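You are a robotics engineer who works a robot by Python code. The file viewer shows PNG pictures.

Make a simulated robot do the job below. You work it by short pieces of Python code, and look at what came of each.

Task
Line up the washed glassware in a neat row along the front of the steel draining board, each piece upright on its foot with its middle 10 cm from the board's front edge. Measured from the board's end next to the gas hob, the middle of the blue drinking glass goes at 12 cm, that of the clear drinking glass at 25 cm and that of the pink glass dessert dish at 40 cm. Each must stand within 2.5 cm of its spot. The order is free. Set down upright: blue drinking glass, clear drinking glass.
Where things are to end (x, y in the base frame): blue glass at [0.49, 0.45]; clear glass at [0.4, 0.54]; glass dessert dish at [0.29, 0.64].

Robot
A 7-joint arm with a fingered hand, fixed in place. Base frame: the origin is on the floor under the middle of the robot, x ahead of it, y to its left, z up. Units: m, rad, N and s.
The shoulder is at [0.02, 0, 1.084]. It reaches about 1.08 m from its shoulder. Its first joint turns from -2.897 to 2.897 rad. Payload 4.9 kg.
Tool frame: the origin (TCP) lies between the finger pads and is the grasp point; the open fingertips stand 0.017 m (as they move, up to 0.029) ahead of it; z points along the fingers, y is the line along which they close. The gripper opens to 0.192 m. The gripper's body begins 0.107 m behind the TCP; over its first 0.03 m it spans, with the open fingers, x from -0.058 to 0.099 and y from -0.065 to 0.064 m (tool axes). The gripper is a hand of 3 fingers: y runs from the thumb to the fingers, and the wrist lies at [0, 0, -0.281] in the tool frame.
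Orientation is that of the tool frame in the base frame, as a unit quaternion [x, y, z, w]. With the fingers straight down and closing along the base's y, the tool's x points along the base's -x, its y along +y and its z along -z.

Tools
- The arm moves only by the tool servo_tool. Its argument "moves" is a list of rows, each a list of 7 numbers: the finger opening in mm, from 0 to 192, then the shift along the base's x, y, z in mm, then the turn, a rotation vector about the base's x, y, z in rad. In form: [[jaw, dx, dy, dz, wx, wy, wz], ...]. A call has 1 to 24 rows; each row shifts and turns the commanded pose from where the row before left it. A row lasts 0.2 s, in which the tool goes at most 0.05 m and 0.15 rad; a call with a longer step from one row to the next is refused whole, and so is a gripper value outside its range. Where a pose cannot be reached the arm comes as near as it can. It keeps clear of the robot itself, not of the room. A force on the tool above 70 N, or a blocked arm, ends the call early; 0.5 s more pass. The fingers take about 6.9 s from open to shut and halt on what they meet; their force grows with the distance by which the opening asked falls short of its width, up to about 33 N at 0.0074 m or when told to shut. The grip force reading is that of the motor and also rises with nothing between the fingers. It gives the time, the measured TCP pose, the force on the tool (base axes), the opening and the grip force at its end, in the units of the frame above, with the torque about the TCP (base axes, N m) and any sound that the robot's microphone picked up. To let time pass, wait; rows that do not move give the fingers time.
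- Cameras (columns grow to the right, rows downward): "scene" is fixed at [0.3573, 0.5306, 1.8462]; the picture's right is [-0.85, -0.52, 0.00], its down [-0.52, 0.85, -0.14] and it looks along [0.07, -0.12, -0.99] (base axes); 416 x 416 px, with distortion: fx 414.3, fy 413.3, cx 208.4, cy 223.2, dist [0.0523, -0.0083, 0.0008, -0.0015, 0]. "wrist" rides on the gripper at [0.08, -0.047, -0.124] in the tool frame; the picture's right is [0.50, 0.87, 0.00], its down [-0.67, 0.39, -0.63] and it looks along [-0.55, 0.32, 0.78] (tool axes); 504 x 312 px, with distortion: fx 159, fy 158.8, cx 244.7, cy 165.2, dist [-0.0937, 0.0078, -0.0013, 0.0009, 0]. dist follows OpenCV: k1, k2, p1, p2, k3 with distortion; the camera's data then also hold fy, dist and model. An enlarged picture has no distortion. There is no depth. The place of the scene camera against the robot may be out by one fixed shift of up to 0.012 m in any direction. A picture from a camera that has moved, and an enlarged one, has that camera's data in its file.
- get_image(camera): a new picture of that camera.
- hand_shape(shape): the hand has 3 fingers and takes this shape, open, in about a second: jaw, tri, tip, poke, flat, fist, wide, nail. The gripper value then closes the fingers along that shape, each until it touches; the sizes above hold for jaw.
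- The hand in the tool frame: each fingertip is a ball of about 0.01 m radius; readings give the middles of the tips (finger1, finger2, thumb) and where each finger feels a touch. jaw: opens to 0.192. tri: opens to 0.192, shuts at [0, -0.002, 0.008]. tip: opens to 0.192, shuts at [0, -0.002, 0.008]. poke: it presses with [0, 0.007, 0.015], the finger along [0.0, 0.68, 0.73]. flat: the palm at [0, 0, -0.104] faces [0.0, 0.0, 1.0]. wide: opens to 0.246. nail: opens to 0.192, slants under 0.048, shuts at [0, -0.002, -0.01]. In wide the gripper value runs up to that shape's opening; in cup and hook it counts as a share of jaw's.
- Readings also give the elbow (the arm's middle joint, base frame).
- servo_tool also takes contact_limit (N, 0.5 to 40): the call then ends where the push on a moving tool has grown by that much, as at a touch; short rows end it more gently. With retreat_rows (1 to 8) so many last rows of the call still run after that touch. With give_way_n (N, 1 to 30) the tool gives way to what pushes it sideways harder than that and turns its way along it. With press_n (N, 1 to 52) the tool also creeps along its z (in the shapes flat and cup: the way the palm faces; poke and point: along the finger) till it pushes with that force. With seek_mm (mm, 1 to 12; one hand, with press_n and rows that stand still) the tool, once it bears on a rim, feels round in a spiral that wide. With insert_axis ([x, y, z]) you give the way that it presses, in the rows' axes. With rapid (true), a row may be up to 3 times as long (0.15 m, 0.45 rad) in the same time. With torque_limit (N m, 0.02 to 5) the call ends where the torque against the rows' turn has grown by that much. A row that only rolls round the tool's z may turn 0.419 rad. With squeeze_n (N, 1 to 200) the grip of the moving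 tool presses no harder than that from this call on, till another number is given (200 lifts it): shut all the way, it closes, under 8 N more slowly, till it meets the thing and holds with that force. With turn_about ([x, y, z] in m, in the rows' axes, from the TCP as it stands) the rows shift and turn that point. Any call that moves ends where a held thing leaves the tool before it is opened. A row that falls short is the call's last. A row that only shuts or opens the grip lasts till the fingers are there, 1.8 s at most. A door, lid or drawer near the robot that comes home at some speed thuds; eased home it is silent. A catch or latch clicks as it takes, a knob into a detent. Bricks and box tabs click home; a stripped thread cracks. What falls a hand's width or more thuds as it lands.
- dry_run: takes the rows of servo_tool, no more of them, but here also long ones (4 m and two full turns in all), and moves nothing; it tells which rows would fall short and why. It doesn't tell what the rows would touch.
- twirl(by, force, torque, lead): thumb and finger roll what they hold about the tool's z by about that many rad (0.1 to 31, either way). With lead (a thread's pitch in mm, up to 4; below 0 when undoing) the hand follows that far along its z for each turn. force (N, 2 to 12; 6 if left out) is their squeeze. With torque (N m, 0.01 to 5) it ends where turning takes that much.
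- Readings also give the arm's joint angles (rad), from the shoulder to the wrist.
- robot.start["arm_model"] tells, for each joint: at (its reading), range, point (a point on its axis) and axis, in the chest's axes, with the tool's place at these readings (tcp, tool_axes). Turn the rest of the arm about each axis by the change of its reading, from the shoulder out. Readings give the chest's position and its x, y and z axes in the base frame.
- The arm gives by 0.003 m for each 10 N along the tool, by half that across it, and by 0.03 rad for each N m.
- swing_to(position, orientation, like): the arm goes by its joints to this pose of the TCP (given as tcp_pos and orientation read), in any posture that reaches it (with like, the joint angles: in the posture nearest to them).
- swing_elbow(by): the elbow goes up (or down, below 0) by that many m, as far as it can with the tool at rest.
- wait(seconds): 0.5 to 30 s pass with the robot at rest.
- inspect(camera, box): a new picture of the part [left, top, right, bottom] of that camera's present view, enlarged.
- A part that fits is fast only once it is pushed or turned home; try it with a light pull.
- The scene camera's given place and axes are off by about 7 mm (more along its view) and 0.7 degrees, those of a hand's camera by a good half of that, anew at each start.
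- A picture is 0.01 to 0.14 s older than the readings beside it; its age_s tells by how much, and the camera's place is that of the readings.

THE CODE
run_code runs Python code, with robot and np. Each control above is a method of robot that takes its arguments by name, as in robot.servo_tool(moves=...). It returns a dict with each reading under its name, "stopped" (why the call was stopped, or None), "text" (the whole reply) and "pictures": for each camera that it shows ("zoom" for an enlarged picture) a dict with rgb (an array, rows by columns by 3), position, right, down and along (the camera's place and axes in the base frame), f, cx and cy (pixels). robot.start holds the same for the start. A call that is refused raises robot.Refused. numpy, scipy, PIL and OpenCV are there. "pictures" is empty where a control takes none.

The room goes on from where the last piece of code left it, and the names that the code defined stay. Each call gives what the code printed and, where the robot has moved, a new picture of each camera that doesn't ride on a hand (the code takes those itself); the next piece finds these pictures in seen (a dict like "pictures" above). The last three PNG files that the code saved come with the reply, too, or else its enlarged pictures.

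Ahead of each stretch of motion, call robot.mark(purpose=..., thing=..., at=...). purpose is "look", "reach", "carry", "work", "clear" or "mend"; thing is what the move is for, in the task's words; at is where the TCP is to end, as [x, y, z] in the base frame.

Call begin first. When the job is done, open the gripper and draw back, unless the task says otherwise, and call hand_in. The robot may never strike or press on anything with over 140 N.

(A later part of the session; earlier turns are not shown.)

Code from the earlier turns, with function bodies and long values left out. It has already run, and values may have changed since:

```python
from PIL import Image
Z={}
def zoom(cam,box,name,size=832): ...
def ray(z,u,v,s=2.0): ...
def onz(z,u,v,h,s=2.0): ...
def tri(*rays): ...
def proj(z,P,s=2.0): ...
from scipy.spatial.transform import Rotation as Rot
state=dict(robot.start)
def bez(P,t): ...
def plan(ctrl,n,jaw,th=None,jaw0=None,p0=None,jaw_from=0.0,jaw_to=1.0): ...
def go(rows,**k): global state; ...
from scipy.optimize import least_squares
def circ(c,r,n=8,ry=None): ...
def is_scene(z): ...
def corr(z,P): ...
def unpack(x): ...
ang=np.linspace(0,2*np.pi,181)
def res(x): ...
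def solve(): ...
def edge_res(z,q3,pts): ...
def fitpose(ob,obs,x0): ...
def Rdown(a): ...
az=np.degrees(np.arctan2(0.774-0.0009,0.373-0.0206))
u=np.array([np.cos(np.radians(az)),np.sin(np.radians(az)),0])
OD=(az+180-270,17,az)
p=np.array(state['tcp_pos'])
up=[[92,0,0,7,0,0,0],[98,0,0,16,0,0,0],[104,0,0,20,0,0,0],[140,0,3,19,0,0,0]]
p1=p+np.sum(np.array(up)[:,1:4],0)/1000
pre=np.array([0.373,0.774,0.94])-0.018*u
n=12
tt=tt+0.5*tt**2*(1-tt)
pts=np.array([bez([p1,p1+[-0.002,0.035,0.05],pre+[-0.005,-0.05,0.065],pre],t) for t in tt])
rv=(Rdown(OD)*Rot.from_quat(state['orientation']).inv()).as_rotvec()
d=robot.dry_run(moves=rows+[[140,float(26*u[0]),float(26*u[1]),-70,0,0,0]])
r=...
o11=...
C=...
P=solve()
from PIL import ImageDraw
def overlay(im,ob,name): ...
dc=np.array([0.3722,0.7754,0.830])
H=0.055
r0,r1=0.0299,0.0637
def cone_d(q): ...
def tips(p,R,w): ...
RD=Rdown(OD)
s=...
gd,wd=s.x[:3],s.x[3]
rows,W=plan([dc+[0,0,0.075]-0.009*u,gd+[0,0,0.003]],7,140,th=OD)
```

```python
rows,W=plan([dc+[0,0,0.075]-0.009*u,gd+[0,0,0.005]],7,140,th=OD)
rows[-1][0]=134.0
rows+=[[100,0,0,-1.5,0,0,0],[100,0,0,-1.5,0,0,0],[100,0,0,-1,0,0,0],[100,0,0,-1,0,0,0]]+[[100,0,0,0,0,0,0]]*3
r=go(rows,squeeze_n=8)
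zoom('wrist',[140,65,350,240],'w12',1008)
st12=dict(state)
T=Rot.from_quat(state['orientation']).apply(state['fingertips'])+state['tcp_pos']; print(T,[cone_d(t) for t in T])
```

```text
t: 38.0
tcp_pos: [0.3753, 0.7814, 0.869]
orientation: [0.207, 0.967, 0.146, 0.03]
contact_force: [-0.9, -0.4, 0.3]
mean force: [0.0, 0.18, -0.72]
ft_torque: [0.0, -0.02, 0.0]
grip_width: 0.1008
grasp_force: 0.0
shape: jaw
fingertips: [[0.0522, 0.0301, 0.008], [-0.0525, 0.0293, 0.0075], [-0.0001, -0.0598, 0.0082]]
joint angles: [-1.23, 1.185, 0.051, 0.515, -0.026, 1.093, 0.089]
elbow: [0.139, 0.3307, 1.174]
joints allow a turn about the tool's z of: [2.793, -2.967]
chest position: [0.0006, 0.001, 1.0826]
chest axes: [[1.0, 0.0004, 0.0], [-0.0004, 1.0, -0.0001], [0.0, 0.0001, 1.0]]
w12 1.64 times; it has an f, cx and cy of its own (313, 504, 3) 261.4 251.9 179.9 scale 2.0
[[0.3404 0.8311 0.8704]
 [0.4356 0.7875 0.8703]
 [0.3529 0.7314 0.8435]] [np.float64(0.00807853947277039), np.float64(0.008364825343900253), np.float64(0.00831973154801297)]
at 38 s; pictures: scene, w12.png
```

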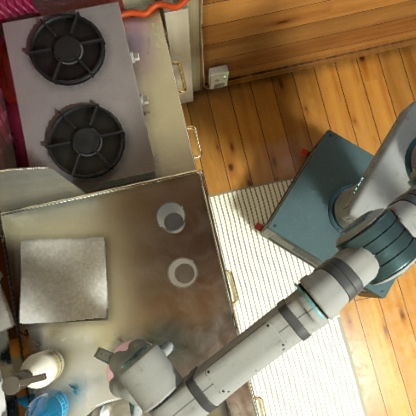

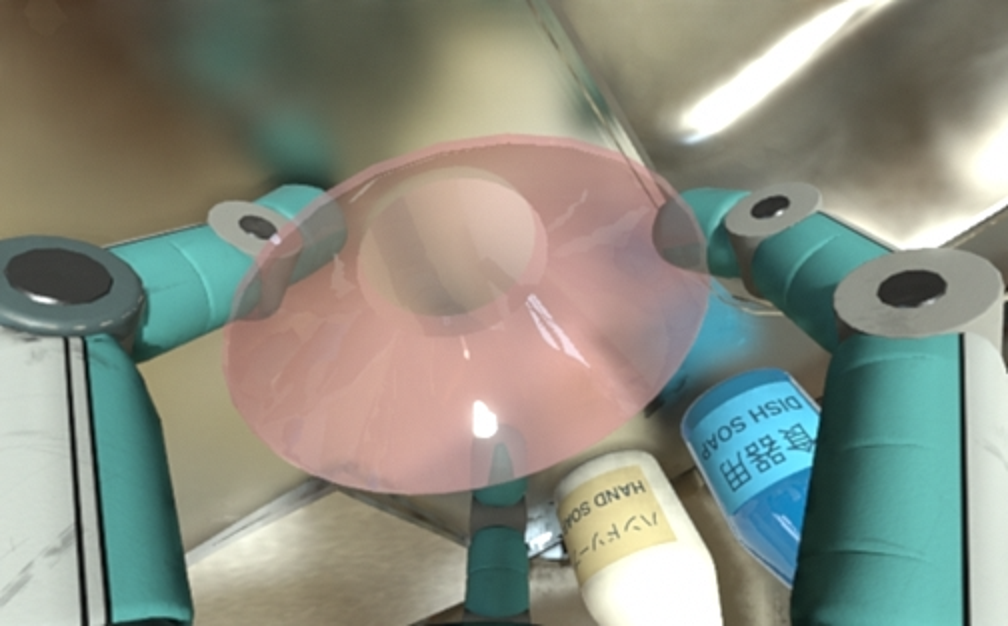

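```python
r=go([[94,0,0,0,0,0,0]])
zoom('wrist',[140,65,350,240],'w13',1008)
T=Rot.from_quat(state['orientation']).apply(state['fingertips'])+state['tcp_pos']; print(T,[cone_d(t) for t in T])
```

```text
t: 39.7
tcp_pos: [0.3765, 0.7821, 0.8702]
orientation: [0.207, 0.967, 0.146, 0.03]
contact_force: [-0.9, 0.9, -1.2]
mean force: [-0.06, -0.2, -0.05]
ft_torque: [-0.01, 0.0, 0.01]
grip_width: 0.0921
grasp_force: 0.8
shape: jaw
fingertips: [[0.0468, 0.0271, 0.0073], [-0.0472, 0.0273, 0.0071], [0.0004, -0.0555, 0.0071]]
touch: [[0.0406, 0.0252, 0.0027], [-0.0408, 0.0239, 0.0011], [0.0001, -0.0545, -0.0216]]
joint angles: [-1.23, 1.189, 0.049, 0.511, -0.024, 1.094, 0.089]
elbow: [0.1387, 0.3319, 1.1747]
joints allow a turn about the tool's z of: [2.793, -2.967]
chest position: [0.0007, 0.001, 1.0826]
chest axes: [[1.0, 0.0004, -0.0001], [-0.0004, 1.0, -0.0002], [0.0001, 0.0002, 1.0]]
w13 1.64 times; it has an f, cx and cy of its own (313, 504, 3) 261.4 251.9 179.9 scale 2.0
[[0.3453 0.8268 0.8713]
 [0.4311 0.7885 0.8713]
 [0.3552 0.7358 0.8471]] [np.float64(0.0023544595672000132), np.float64(0.004286298717566489), np.float64(0.0022936602805565948)]
at 40 s; pictures: scene, w13.png
```

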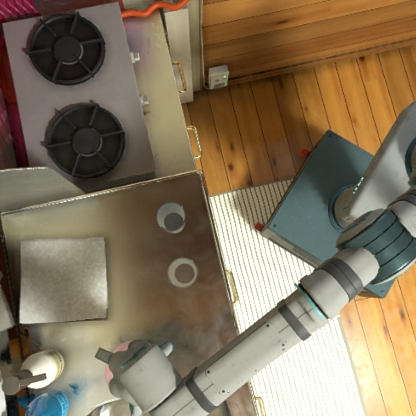

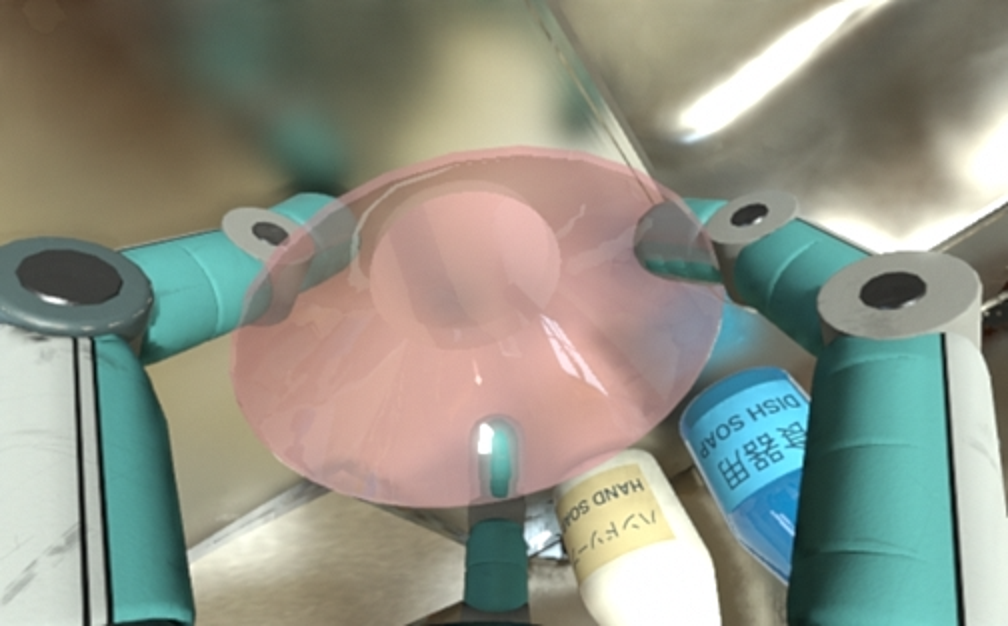

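```python
x12=fitpose('pink',[('w12','rim',[(221,355),(250,428),(320,475),(430,494),(550,469),(650,402),(710,280),(688,205),(620,153),(520,133),(420,150),(320,198),(250,268)]),('w12','base',[(460,166),(400,183),(367,220)])],[0.373,0.774,0.83])
x13=fitpose('pink',[('w13','rim',[(231,368),(260,440),(330,487),(450,508),(555,487),(665,412),(724,295),(700,220),(630,166),(520,146),(430,161),(330,208),(260,278)]),('w13','base',[(470,181),(410,198),(378,235)])],[0.373,0.774,0.83])
def rel(x):
    R=Rot.from_quat(state['orientation'])
    for k in ('fingertips','touch'):
        T=R.apply([t for t in state[k] if t is not None and not isinstance(t,str)])+state['tcp_pos']
        L=Rot.from_rotvec([x[3],x[4],0]).inv().apply(T-x[:3]); print(k,L[:,2],np.linalg.norm(L[:,:2],axis=1),[round(cone_d(l+dc),4) for l in L])
rel(x13)
zoom('wrist',[215,180,275,225],'w13b',1008)
zoom('wrist',[270,105,330,145],'w13c',1008)
```

```text
base [0.3739 0.7752 0.829 ] lean deg [ 0.1166 -0.123 ] rim [0.3738 0.7751 0.884 ] rms 1.144439527290029
base [0.3766 0.7786 0.8324] lean deg [ 1.9436 -1.7566] rim [0.3749 0.7768 0.8874] rms 1.2180119784518628
fingertips [0.0382 0.0369 0.0167] [0.058  0.0568 0.0472] [np.float64(0.0039), np.float64(0.0036), np.float64(0.006)]
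touch [0.042  0.0419 0.0447] [0.0511 0.0488 0.0534] [np.float64(-0.0039), np.float64(-0.0058), np.float64(-0.0033)]
w13b 6.75 times; it has an f, cx and cy of its own (313, 504, 3) 1074.0 250.3 -100.1 scale 2.0
w13c 7.37 times; it has an f, cx and cy of its own (313, 504, 3) 1171.3 -168.9 462.0 scale 2.0
at 40 s; pictures: w13b.png, w13c.png
```

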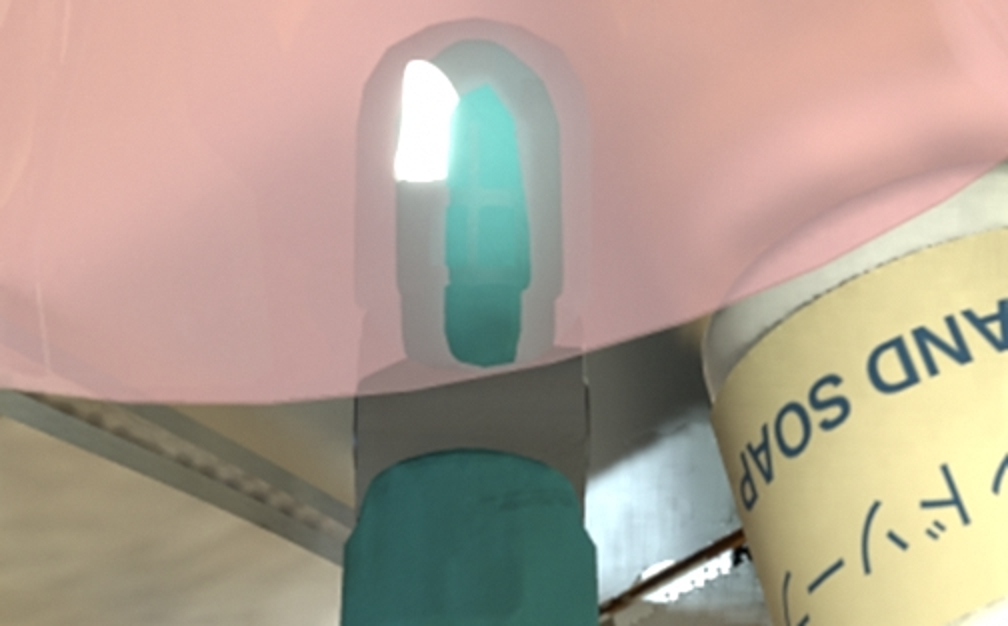

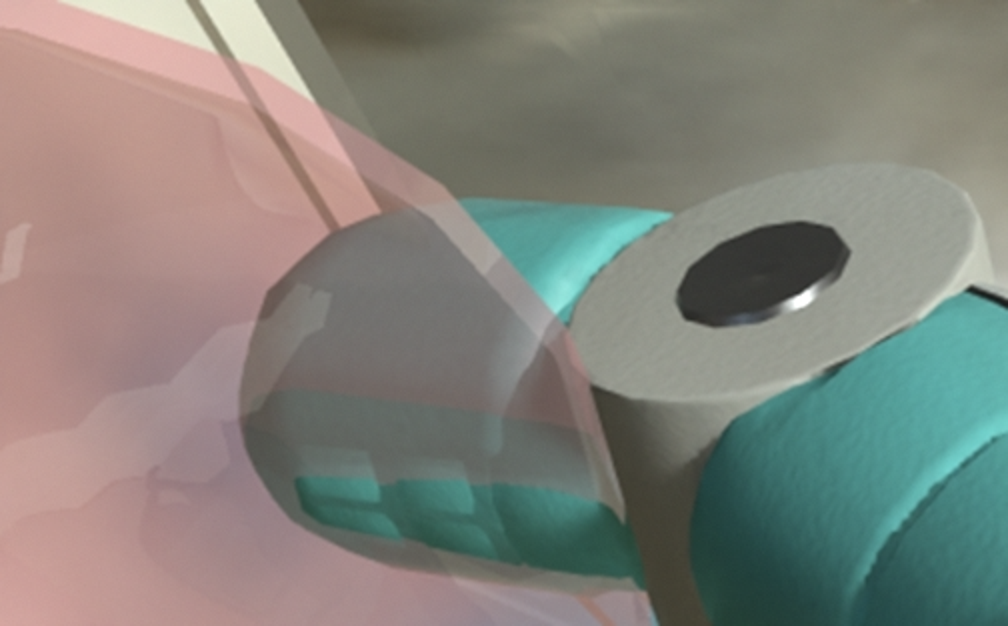

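```python
robot.mark(purpose='carry',thing='pink glass dessert dish',at=[0.29,0.645,0.87])
a=[float(v) for v in -u[:2]]
r=go([[88,0,0,1,0,0,0],[88,a[0],a[1],3,0,0,0],[88,2*a[0],2*a[1],4,0,0,0],[88,2*a[0],2*a[1],3,0,0,0]]+[[88,0,0,0,0,0,0]]*3)
zoom('wrist',[140,65,350,240],'w14',1008)
```

```text
t: 41.3
tcp_pos: [0.3747, 0.7781, 0.881]
orientation: [0.207, 0.967, 0.146, 0.03]
contact_force: [-0.3, -0.1, -1.8]
mean force: [0.06, 0.11, -1.64]
ft_torque: [-0.02, 0.01, 0.02]
grip_width: 0.0882
grasp_force: 1.5
shape: jaw
fingertips: [[0.0458, 0.0275, 0.008], [-0.0474, 0.0268, 0.0077], [0.0005, -0.0553, 0.0072]]
touch: [[0.042, 0.0253, -0.0015], [-0.0408, 0.0243, 0.0004], [0.0003, -0.054, -0.02]]
joint angles: [-1.23, 1.134, 0.07, 0.555, -0.024, 1.086, 0.089]
elbow: [0.1358, 0.3247, 1.1875]
joints allow a turn about the tool's z of: [2.793, -2.967]
chest position: [0.0007, 0.001, 1.0826]
chest axes: [[1.0, 0.0004, -0.0001], [-0.0004, 1.0, -0.0002], [0.0001, 0.0002, 1.0]]
w14 1.64 times; it has an f, cx and cy of its own (313, 504, 3) 261.4 251.9 179.9 scale 2.0
at 41 s; pictures: scene, w14.png
```

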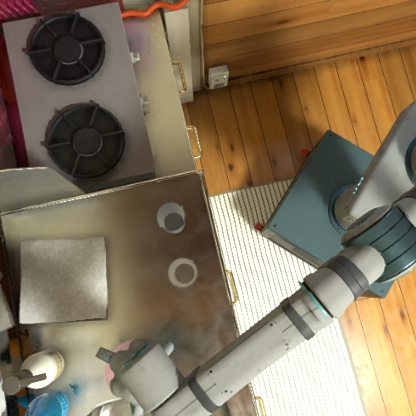

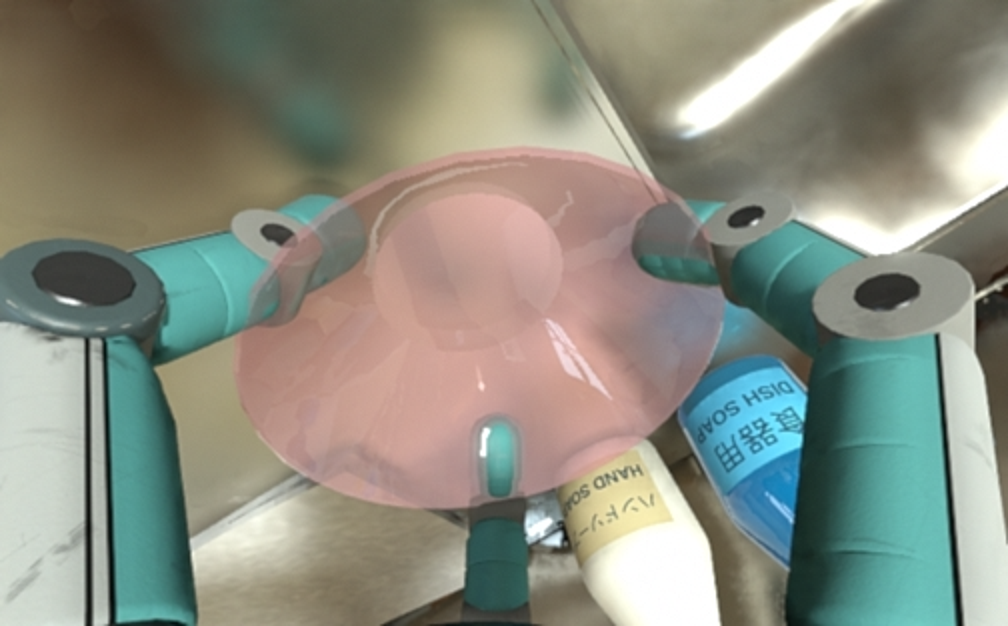

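```python
x14=fitpose('pink',[('w14','rim',[(234,368),(262,440),(332,487),(450,509),(555,488),(665,414),(725,295),(701,220),(630,167),(520,147),(430,163),(330,211),(262,280)]),('w14','base',[(472,182),(412,199),(381,235)])],[0.373,0.774,0.84])
Rc=Rot.from_rotvec([x14[3],x14[4],0]).inv()
p=np.array(state['tcp_pos'])
b=Rc.apply(x14[:3]-p)
goal=np.array([0.289,0.642,0.830+0.008])-b
Rg=Rc*Rot.from_quat(state['orientation'])
rows,W=plan([p+[-0.012,-0.018,0.018],goal+[0.01,0.015,0.022],goal],12,88,th=Rg)
r=go(rows)
zoom('wrist',[140,65,350,240],'w15',1008)
```

```text
base [0.3771 0.7744 0.8432] lean deg [ 1.9463 -1.8341] rim [0.3754 0.7725 0.8982] rms 1.26442221571507
t: 44.2
tcp_pos: [0.2875, 0.6462, 0.877]
orientation: [0.209, 0.97, 0.125, 0.019]
contact_force: [0.2, -1.0, -2.0]
ft_torque: [-0.03, -0.02, -0.01]
grip_width: 0.0885
grasp_force: 4.7
shape: jaw
fingertips: [[0.0458, 0.0275, 0.008], [-0.046, 0.0272, 0.0065], [-0.0004, -0.0531, 0.0075]]
touch: [[0.041, 0.0252, 0.0011], [-0.0411, 0.0244, 0.001], [0.0, -0.0526, -0.0208]]
joint angles: [-1.283, 0.466, 0.387, 1.267, -0.028, 0.768, 0.154]
elbow: [0.0868, 0.2373, 1.336]
joints allow a turn about the tool's z of: [2.793, -3.142]
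chest position: [0.0006, 0.001, 1.0826]
chest axes: [[1.0, 0.0004, 0.0], [-0.0004, 1.0, -0.0002], [0.0, 0.0002, 1.0]]
w15 1.64 times; it has an f, cx and cy of its own (313, 504, 3) 261.4 251.9 179.9 scale 2.0
at 44 s; pictures: scene, w15.png
```

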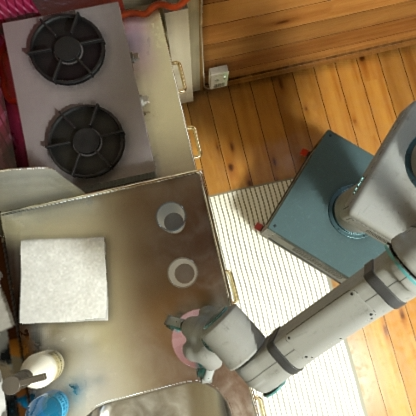

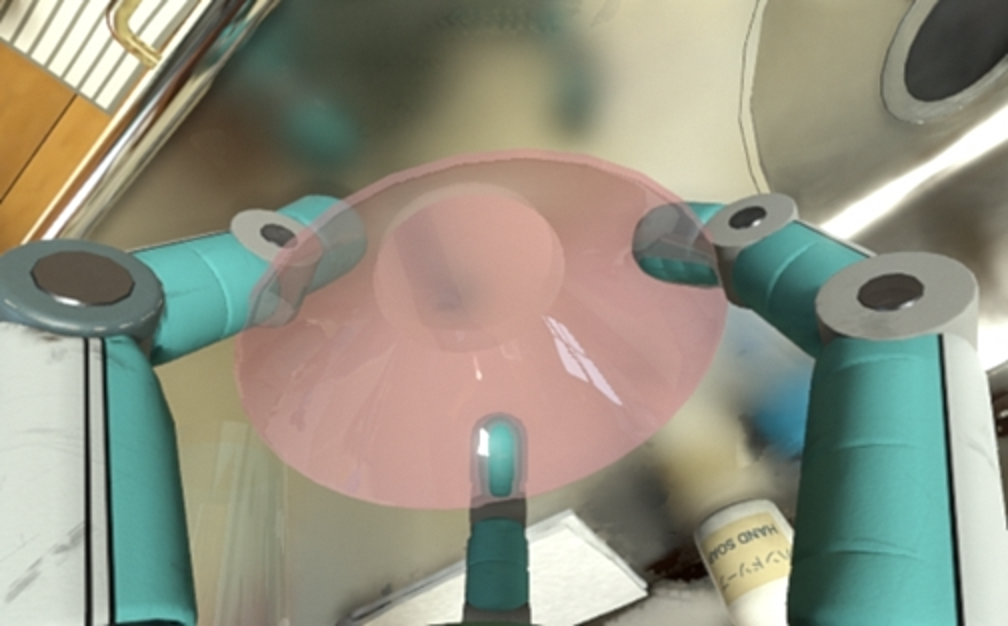

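```python
x15=fitpose('pink',[('w15','rim',[(234,368),(262,440),(332,488),(450,510),(555,489),(667,415),(727,295),(703,221),(630,169),(520,149),(430,164),(330,213),(262,282)]),('w15','base',[(474,183),(414,200),(383,236)])],[0.29,0.64,0.84])
r=go([[88,0,0,-3,0,0,0]]*2+[[88,0,0,-1.2,0,0,0]]*3+[[88,0,0,0,0,0,0]]*3,contact_limit=2.5)
fz=r.get('mean force',r['contact_force'])[2]
if fz>-0.9 or r['stopped']:
    robot.mark(purpose='clear',thing='pink glass dessert dish',at=[0.23,0.50,1.06])
    r=go([[144,0,0,0,0,0,0]]*4+[[144,0,0,1.2,0,0,0]]*3+[[144,-0.2,-0.4,2,0,0,0]]*3)
zoom('wrist',[140,65,350,240],'w16',1008)
```

```text
base [0.2896 0.6421 0.841 ] lean deg [ 0.3691 -0.1247] rim [0.2894 0.6417 0.896 ] rms 1.1945887039516196
t: 46.3
tcp_pos: [0.2859, 0.6458, 0.8656]
orientation: [0.209, 0.97, 0.125, 0.018]
contact_force: [0.4, -0.1, -1.2]
mean force: [-0.25, 0.14, -1.66]
ft_torque: [0.01, 0.0, 0.03]
grip_width: 0.0879
grasp_force: 2.3
shape: jaw
fingertips: [[0.0444, 0.0272, 0.0069], [-0.0457, 0.0256, 0.0068], [0.0006, -0.0531, 0.0071]]
touch: [[0.0405, 0.0244, 0.0011], [-0.0405, 0.0246, 0.0015], [-0.0001, -0.0543, -0.0213]]
joint angles: [-1.285, 0.476, 0.396, 1.269, -0.03, 0.749, 0.157]
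elbow: [0.0922, 0.2379, 1.3299]
joints allow a turn about the tool's z of: [2.793, -3.142]
chest position: [0.0006, 0.001, 1.0826]
chest axes: [[1.0, 0.0004, 0.0], [-0.0004, 1.0, -0.0001], [0.0, 0.0001, 1.0]]
w16 1.64 times; it has an f, cx and cy of its own (313, 504, 3) 261.4 251.9 179.9 scale 2.0
at 46 s; pictures: scene, w16.png
```

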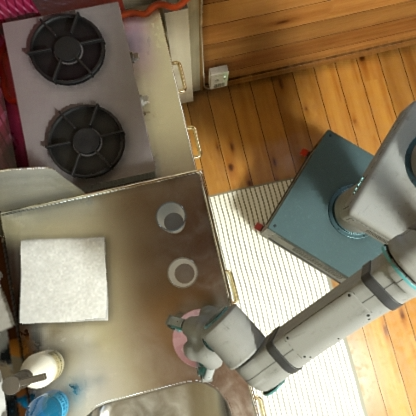

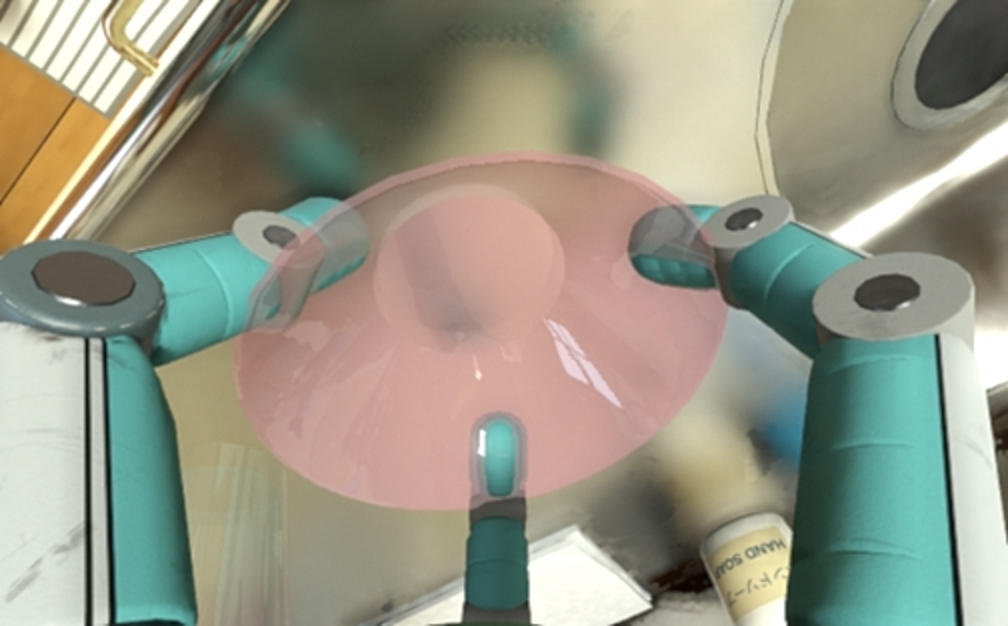

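```python
robot.mark(purpose='clear',thing='pink glass dessert dish',at=[0.284,0.642,0.877])
r=go([[88,0.3,0,-1.2,0,0,0]]+[[146,0,0,0,0,0,0]]*4+[[146,0,0,1.5,0,0,0]]*3+[[146,-0.1,-0.5,2,0,0,0]]*4+[[146,0,0,0,0,0,0]])
zoom('wrist',[140,65,350,240],'w17',1008)
```

```text
t: 51.0
tcp_pos: [0.2867, 0.6432, 0.8753]
orientation: [0.209, 0.97, 0.124, 0.019]
contact_force: [-0.1, -0.2, 1.1]
ft_torque: [-0.02, 0.02, 0.01]
grip_width: 0.1461
grasp_force: 0.1
shape: jaw
fingertips: [[0.071, 0.042, 0.0074], [-0.0703, 0.0405, 0.0083], [-0.0004, -0.0828, 0.0076]]
joint angles: [-1.283, 0.461, 0.391, 1.274, -0.028, 0.763, 0.154]
elbow: [0.0893, 0.2336, 1.3383]
joints allow a turn about the tool's z of: [2.793, -3.142]
chest position: [0.0006, 0.0009, 1.0826]
chest axes: [[1.0, 0.0004, 0.0], [-0.0004, 1.0, -0.0001], [0.0, 0.0001, 1.0]]
w17 1.64 times; it has an f, cx and cy of its own (313, 504, 3) 261.4 251.9 179.9 scale 2.0
at 51 s; pictures: scene, w17.png
```

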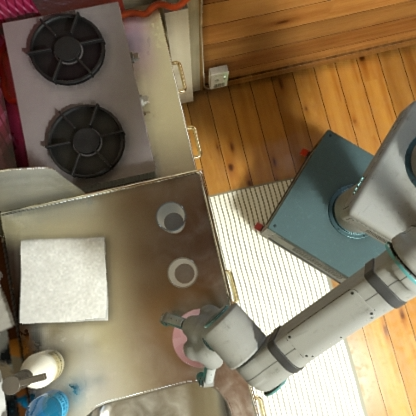

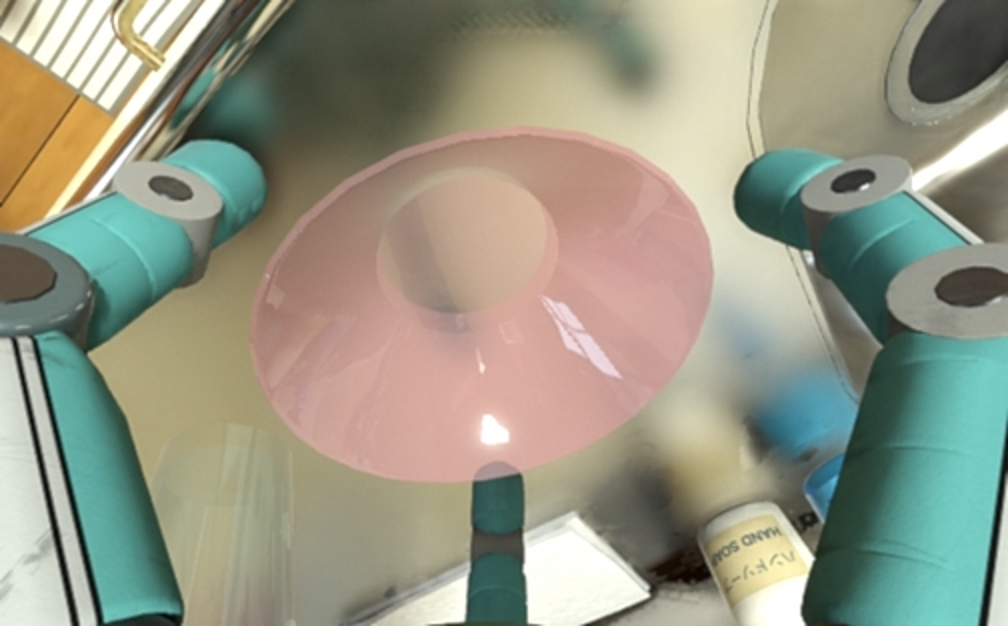

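```python
x17=fitpose('pink',[('w17','rim',[(249,340),(275,410),(345,463),(440,483),(555,461),(660,385),(714,268),(690,198),(620,146),(520,126),(430,142),(340,186),(272,260)]),('w17','base',[(472,166),(415,181),(385,215)])],[0.29,0.64,0.83])
dc=np.array([x17[0],x17[1],0.83])
p=np.array(state['tcp_pos']); Rn=Rot.from_quat(state['orientation']); zt=Rn.as_matrix()[:,2]
end=[0.21,0.51,1.05]
rows,W=plan([p+[-0.002,-0.006,0.06],p+[-0.008,-0.02,0.15],end],10,146)
cl=[min(cone_d(t) for t in tips(a+(b_-a)*k,Rn,0.146))-0.01 for a,b_ in zip(W[:-1],W[1:]) for k in (0,0.33,0.66)]
print('least clearance',min(cl))
if min(cl)>0.005:
    robot.mark(purpose='clear',thing='pink glass dessert dish',at=end)
    r=go(rows)
    zoom('scene',[136,183,206,253],'fblue'); zoom('scene',[148,238,218,308],'fclear'); zoom('scene',[158,298,238,378],'fpink')
```

```text
base [0.2872 0.6414 0.8282] lean deg [-0.6547  0.1773] rim [0.2874 0.642  0.8832] rms 1.2824341039085847
least clearance 0.008093898905838023
t: 53.4
tcp_pos: [0.2107, 0.5099, 1.0519]
orientation: [0.208, 0.97, 0.125, 0.019]
contact_force: [-0.7, -0.1, 0.3]
ft_torque: [-0.05, 0.02, -0.01]
grip_width: 0.1461
grasp_force: 0.1
shape: jaw
fingertips: [[0.071, 0.042, 0.0074], [-0.0703, 0.0405, 0.0083], [-0.0004, -0.0828, 0.0076]]
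joint angles: [-1.36, -0.124, 0.356, 1.693, -0.047, 0.963, 0.236]
elbow: [0.0304, 0.0552, 1.4284]
joints allow a turn about the tool's z of: [2.618, -3.142]
chest position: [0.0006, 0.0009, 1.0826]
chest axes: [[1.0, 0.0004, 0.0], [-0.0004, 1.0, -0.0001], [0.0, 0.0001, 1.0]]
fblue 5.93 times; it has an f, cx and cy of its own (416, 416, 3) 2456.2 429.0 238.9 scale 2.0
fclear 5.94 times; it has an f, cx and cy of its own (416, 416, 3) 2462.1 358.5 -88.0 scale 2.0
fpink 5.21 times; it has an f, cx and cy of its own (416, 416, 3) 2160.2 261.6 -388.4 scale 2.0
at 53 s; pictures: scene, fblue.png, fclear.png, fpink.png
```

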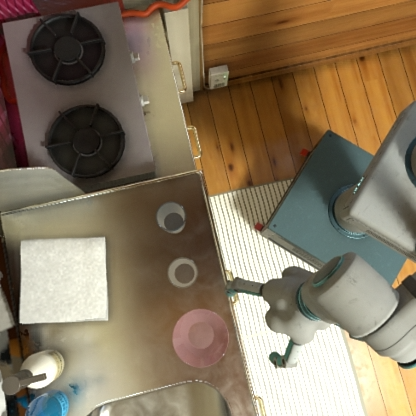

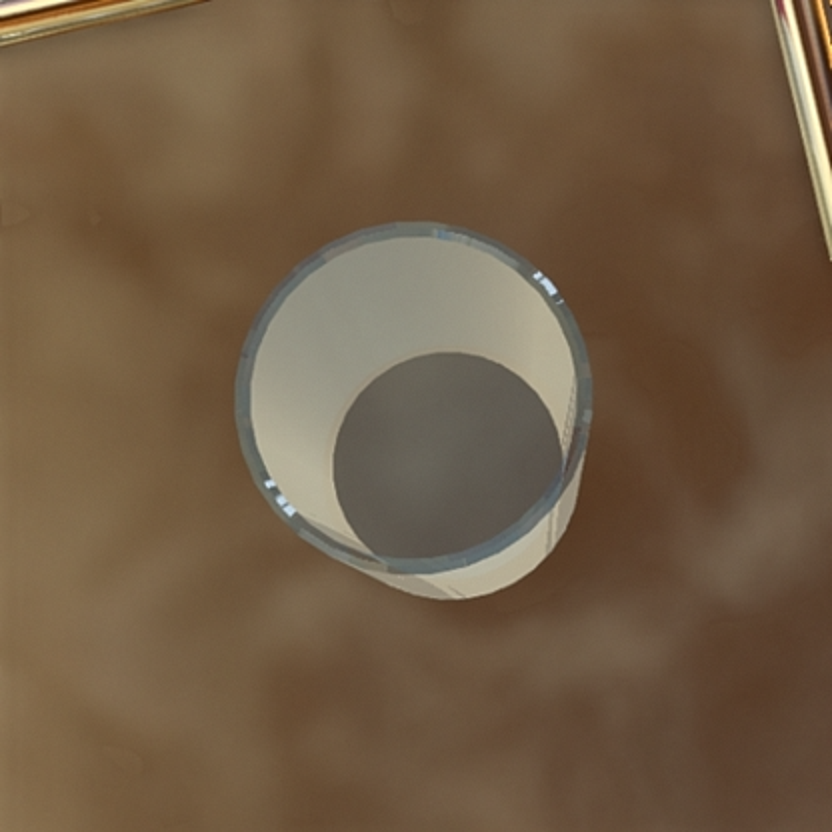

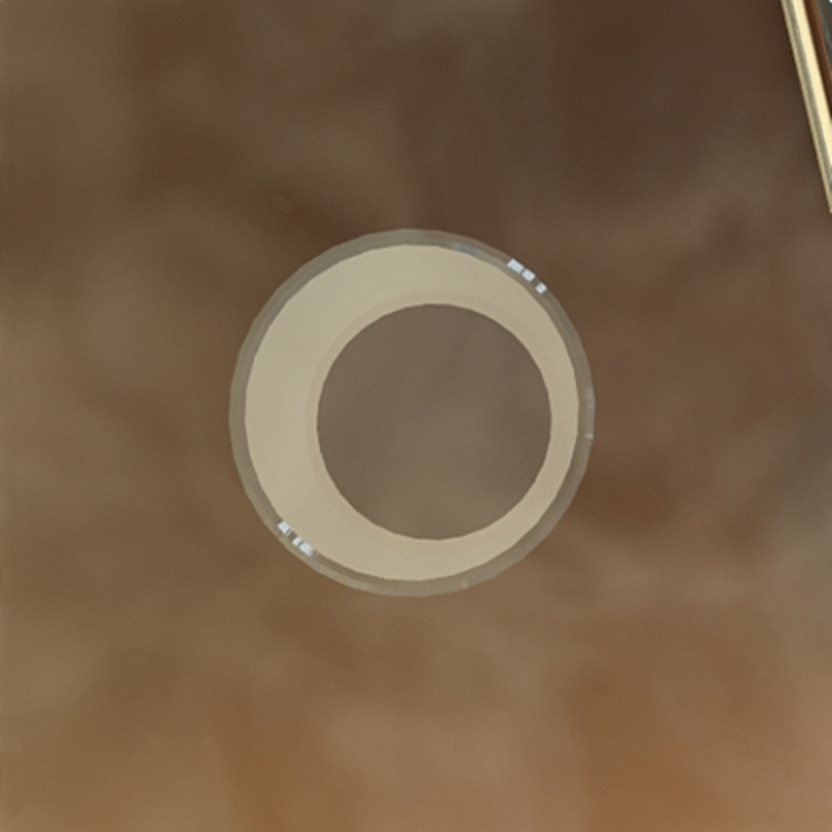

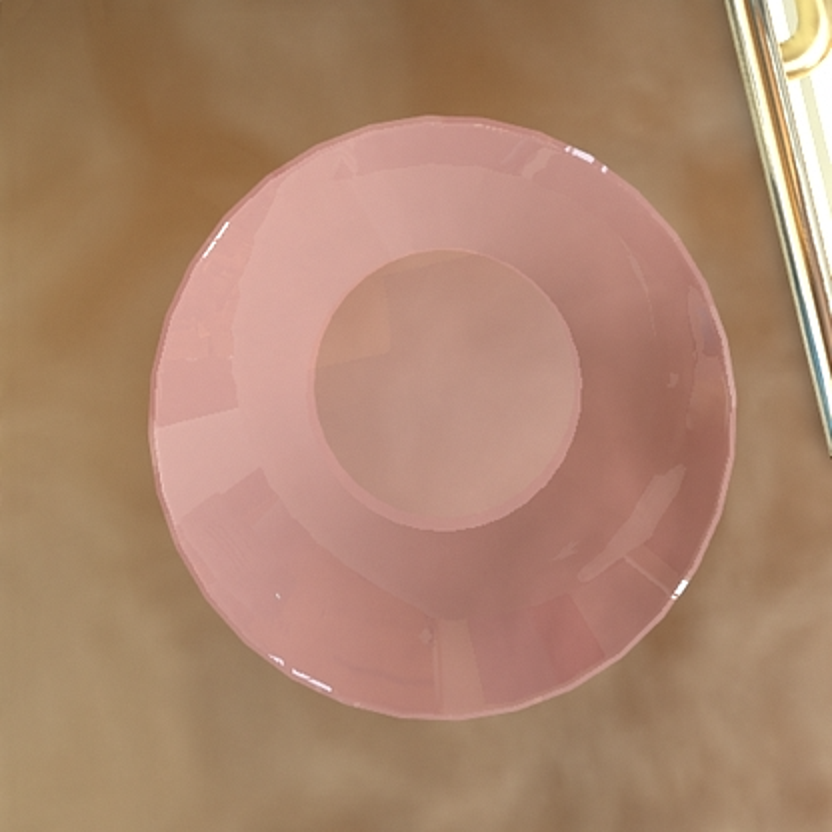

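```python
zc=corr(Z['scorner'],P)
c0=onz(zc,437,349,0.83); c1=onz(corr(Z['fpink'],P),831,290,0.83)
e=(c1-c0)[:2]; e/=np.linalg.norm(e); nb=np.array([e[1],-e[0]])
for n,px,t in (('blue',(414,398),(0.49,0.45)),('clear',(412,413),(0.40,0.54)),('pink',(443,415),(0.29,0.64))):
    q=onz(corr(Z['f'+n],P),*px,P['h'][0]+P[n][2])[:2]
    print(n,q,'off %.4f'%np.linalg.norm(q-t),'from end %.3f'%((q-c0[:2])@e),'from front %.3f'%((q-c0[:2])@nb))
zoom('wrist',[180,60,440,230],'fw',1008)
```

```text
blue [0.4883 0.4473] off 0.0032 from end 0.117 from front 0.097
clear [0.3983 0.5392] off 0.0019 from end 0.246 from front 0.098
pink [0.288  0.6407] off 0.0021 from end 0.395 from front 0.091
fw 1.47 times; it has an f, cx and cy of its own (313, 504, 3) 233.3 121.3 194.6 scale 2.0
at 53 s; pictures: fw.png
```

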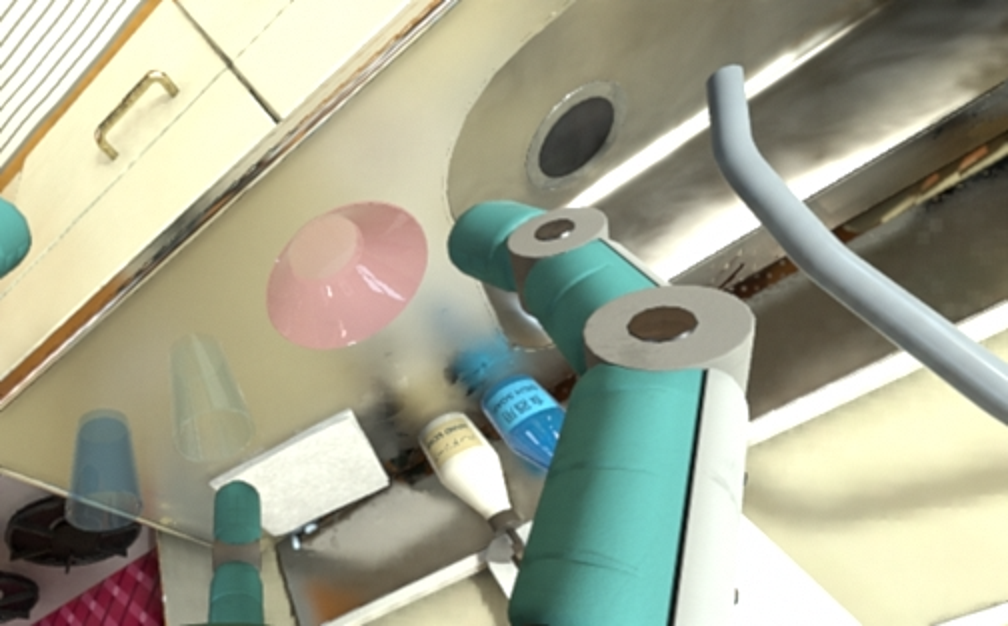

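Request:
hand_in()

```text
Handed in.
```

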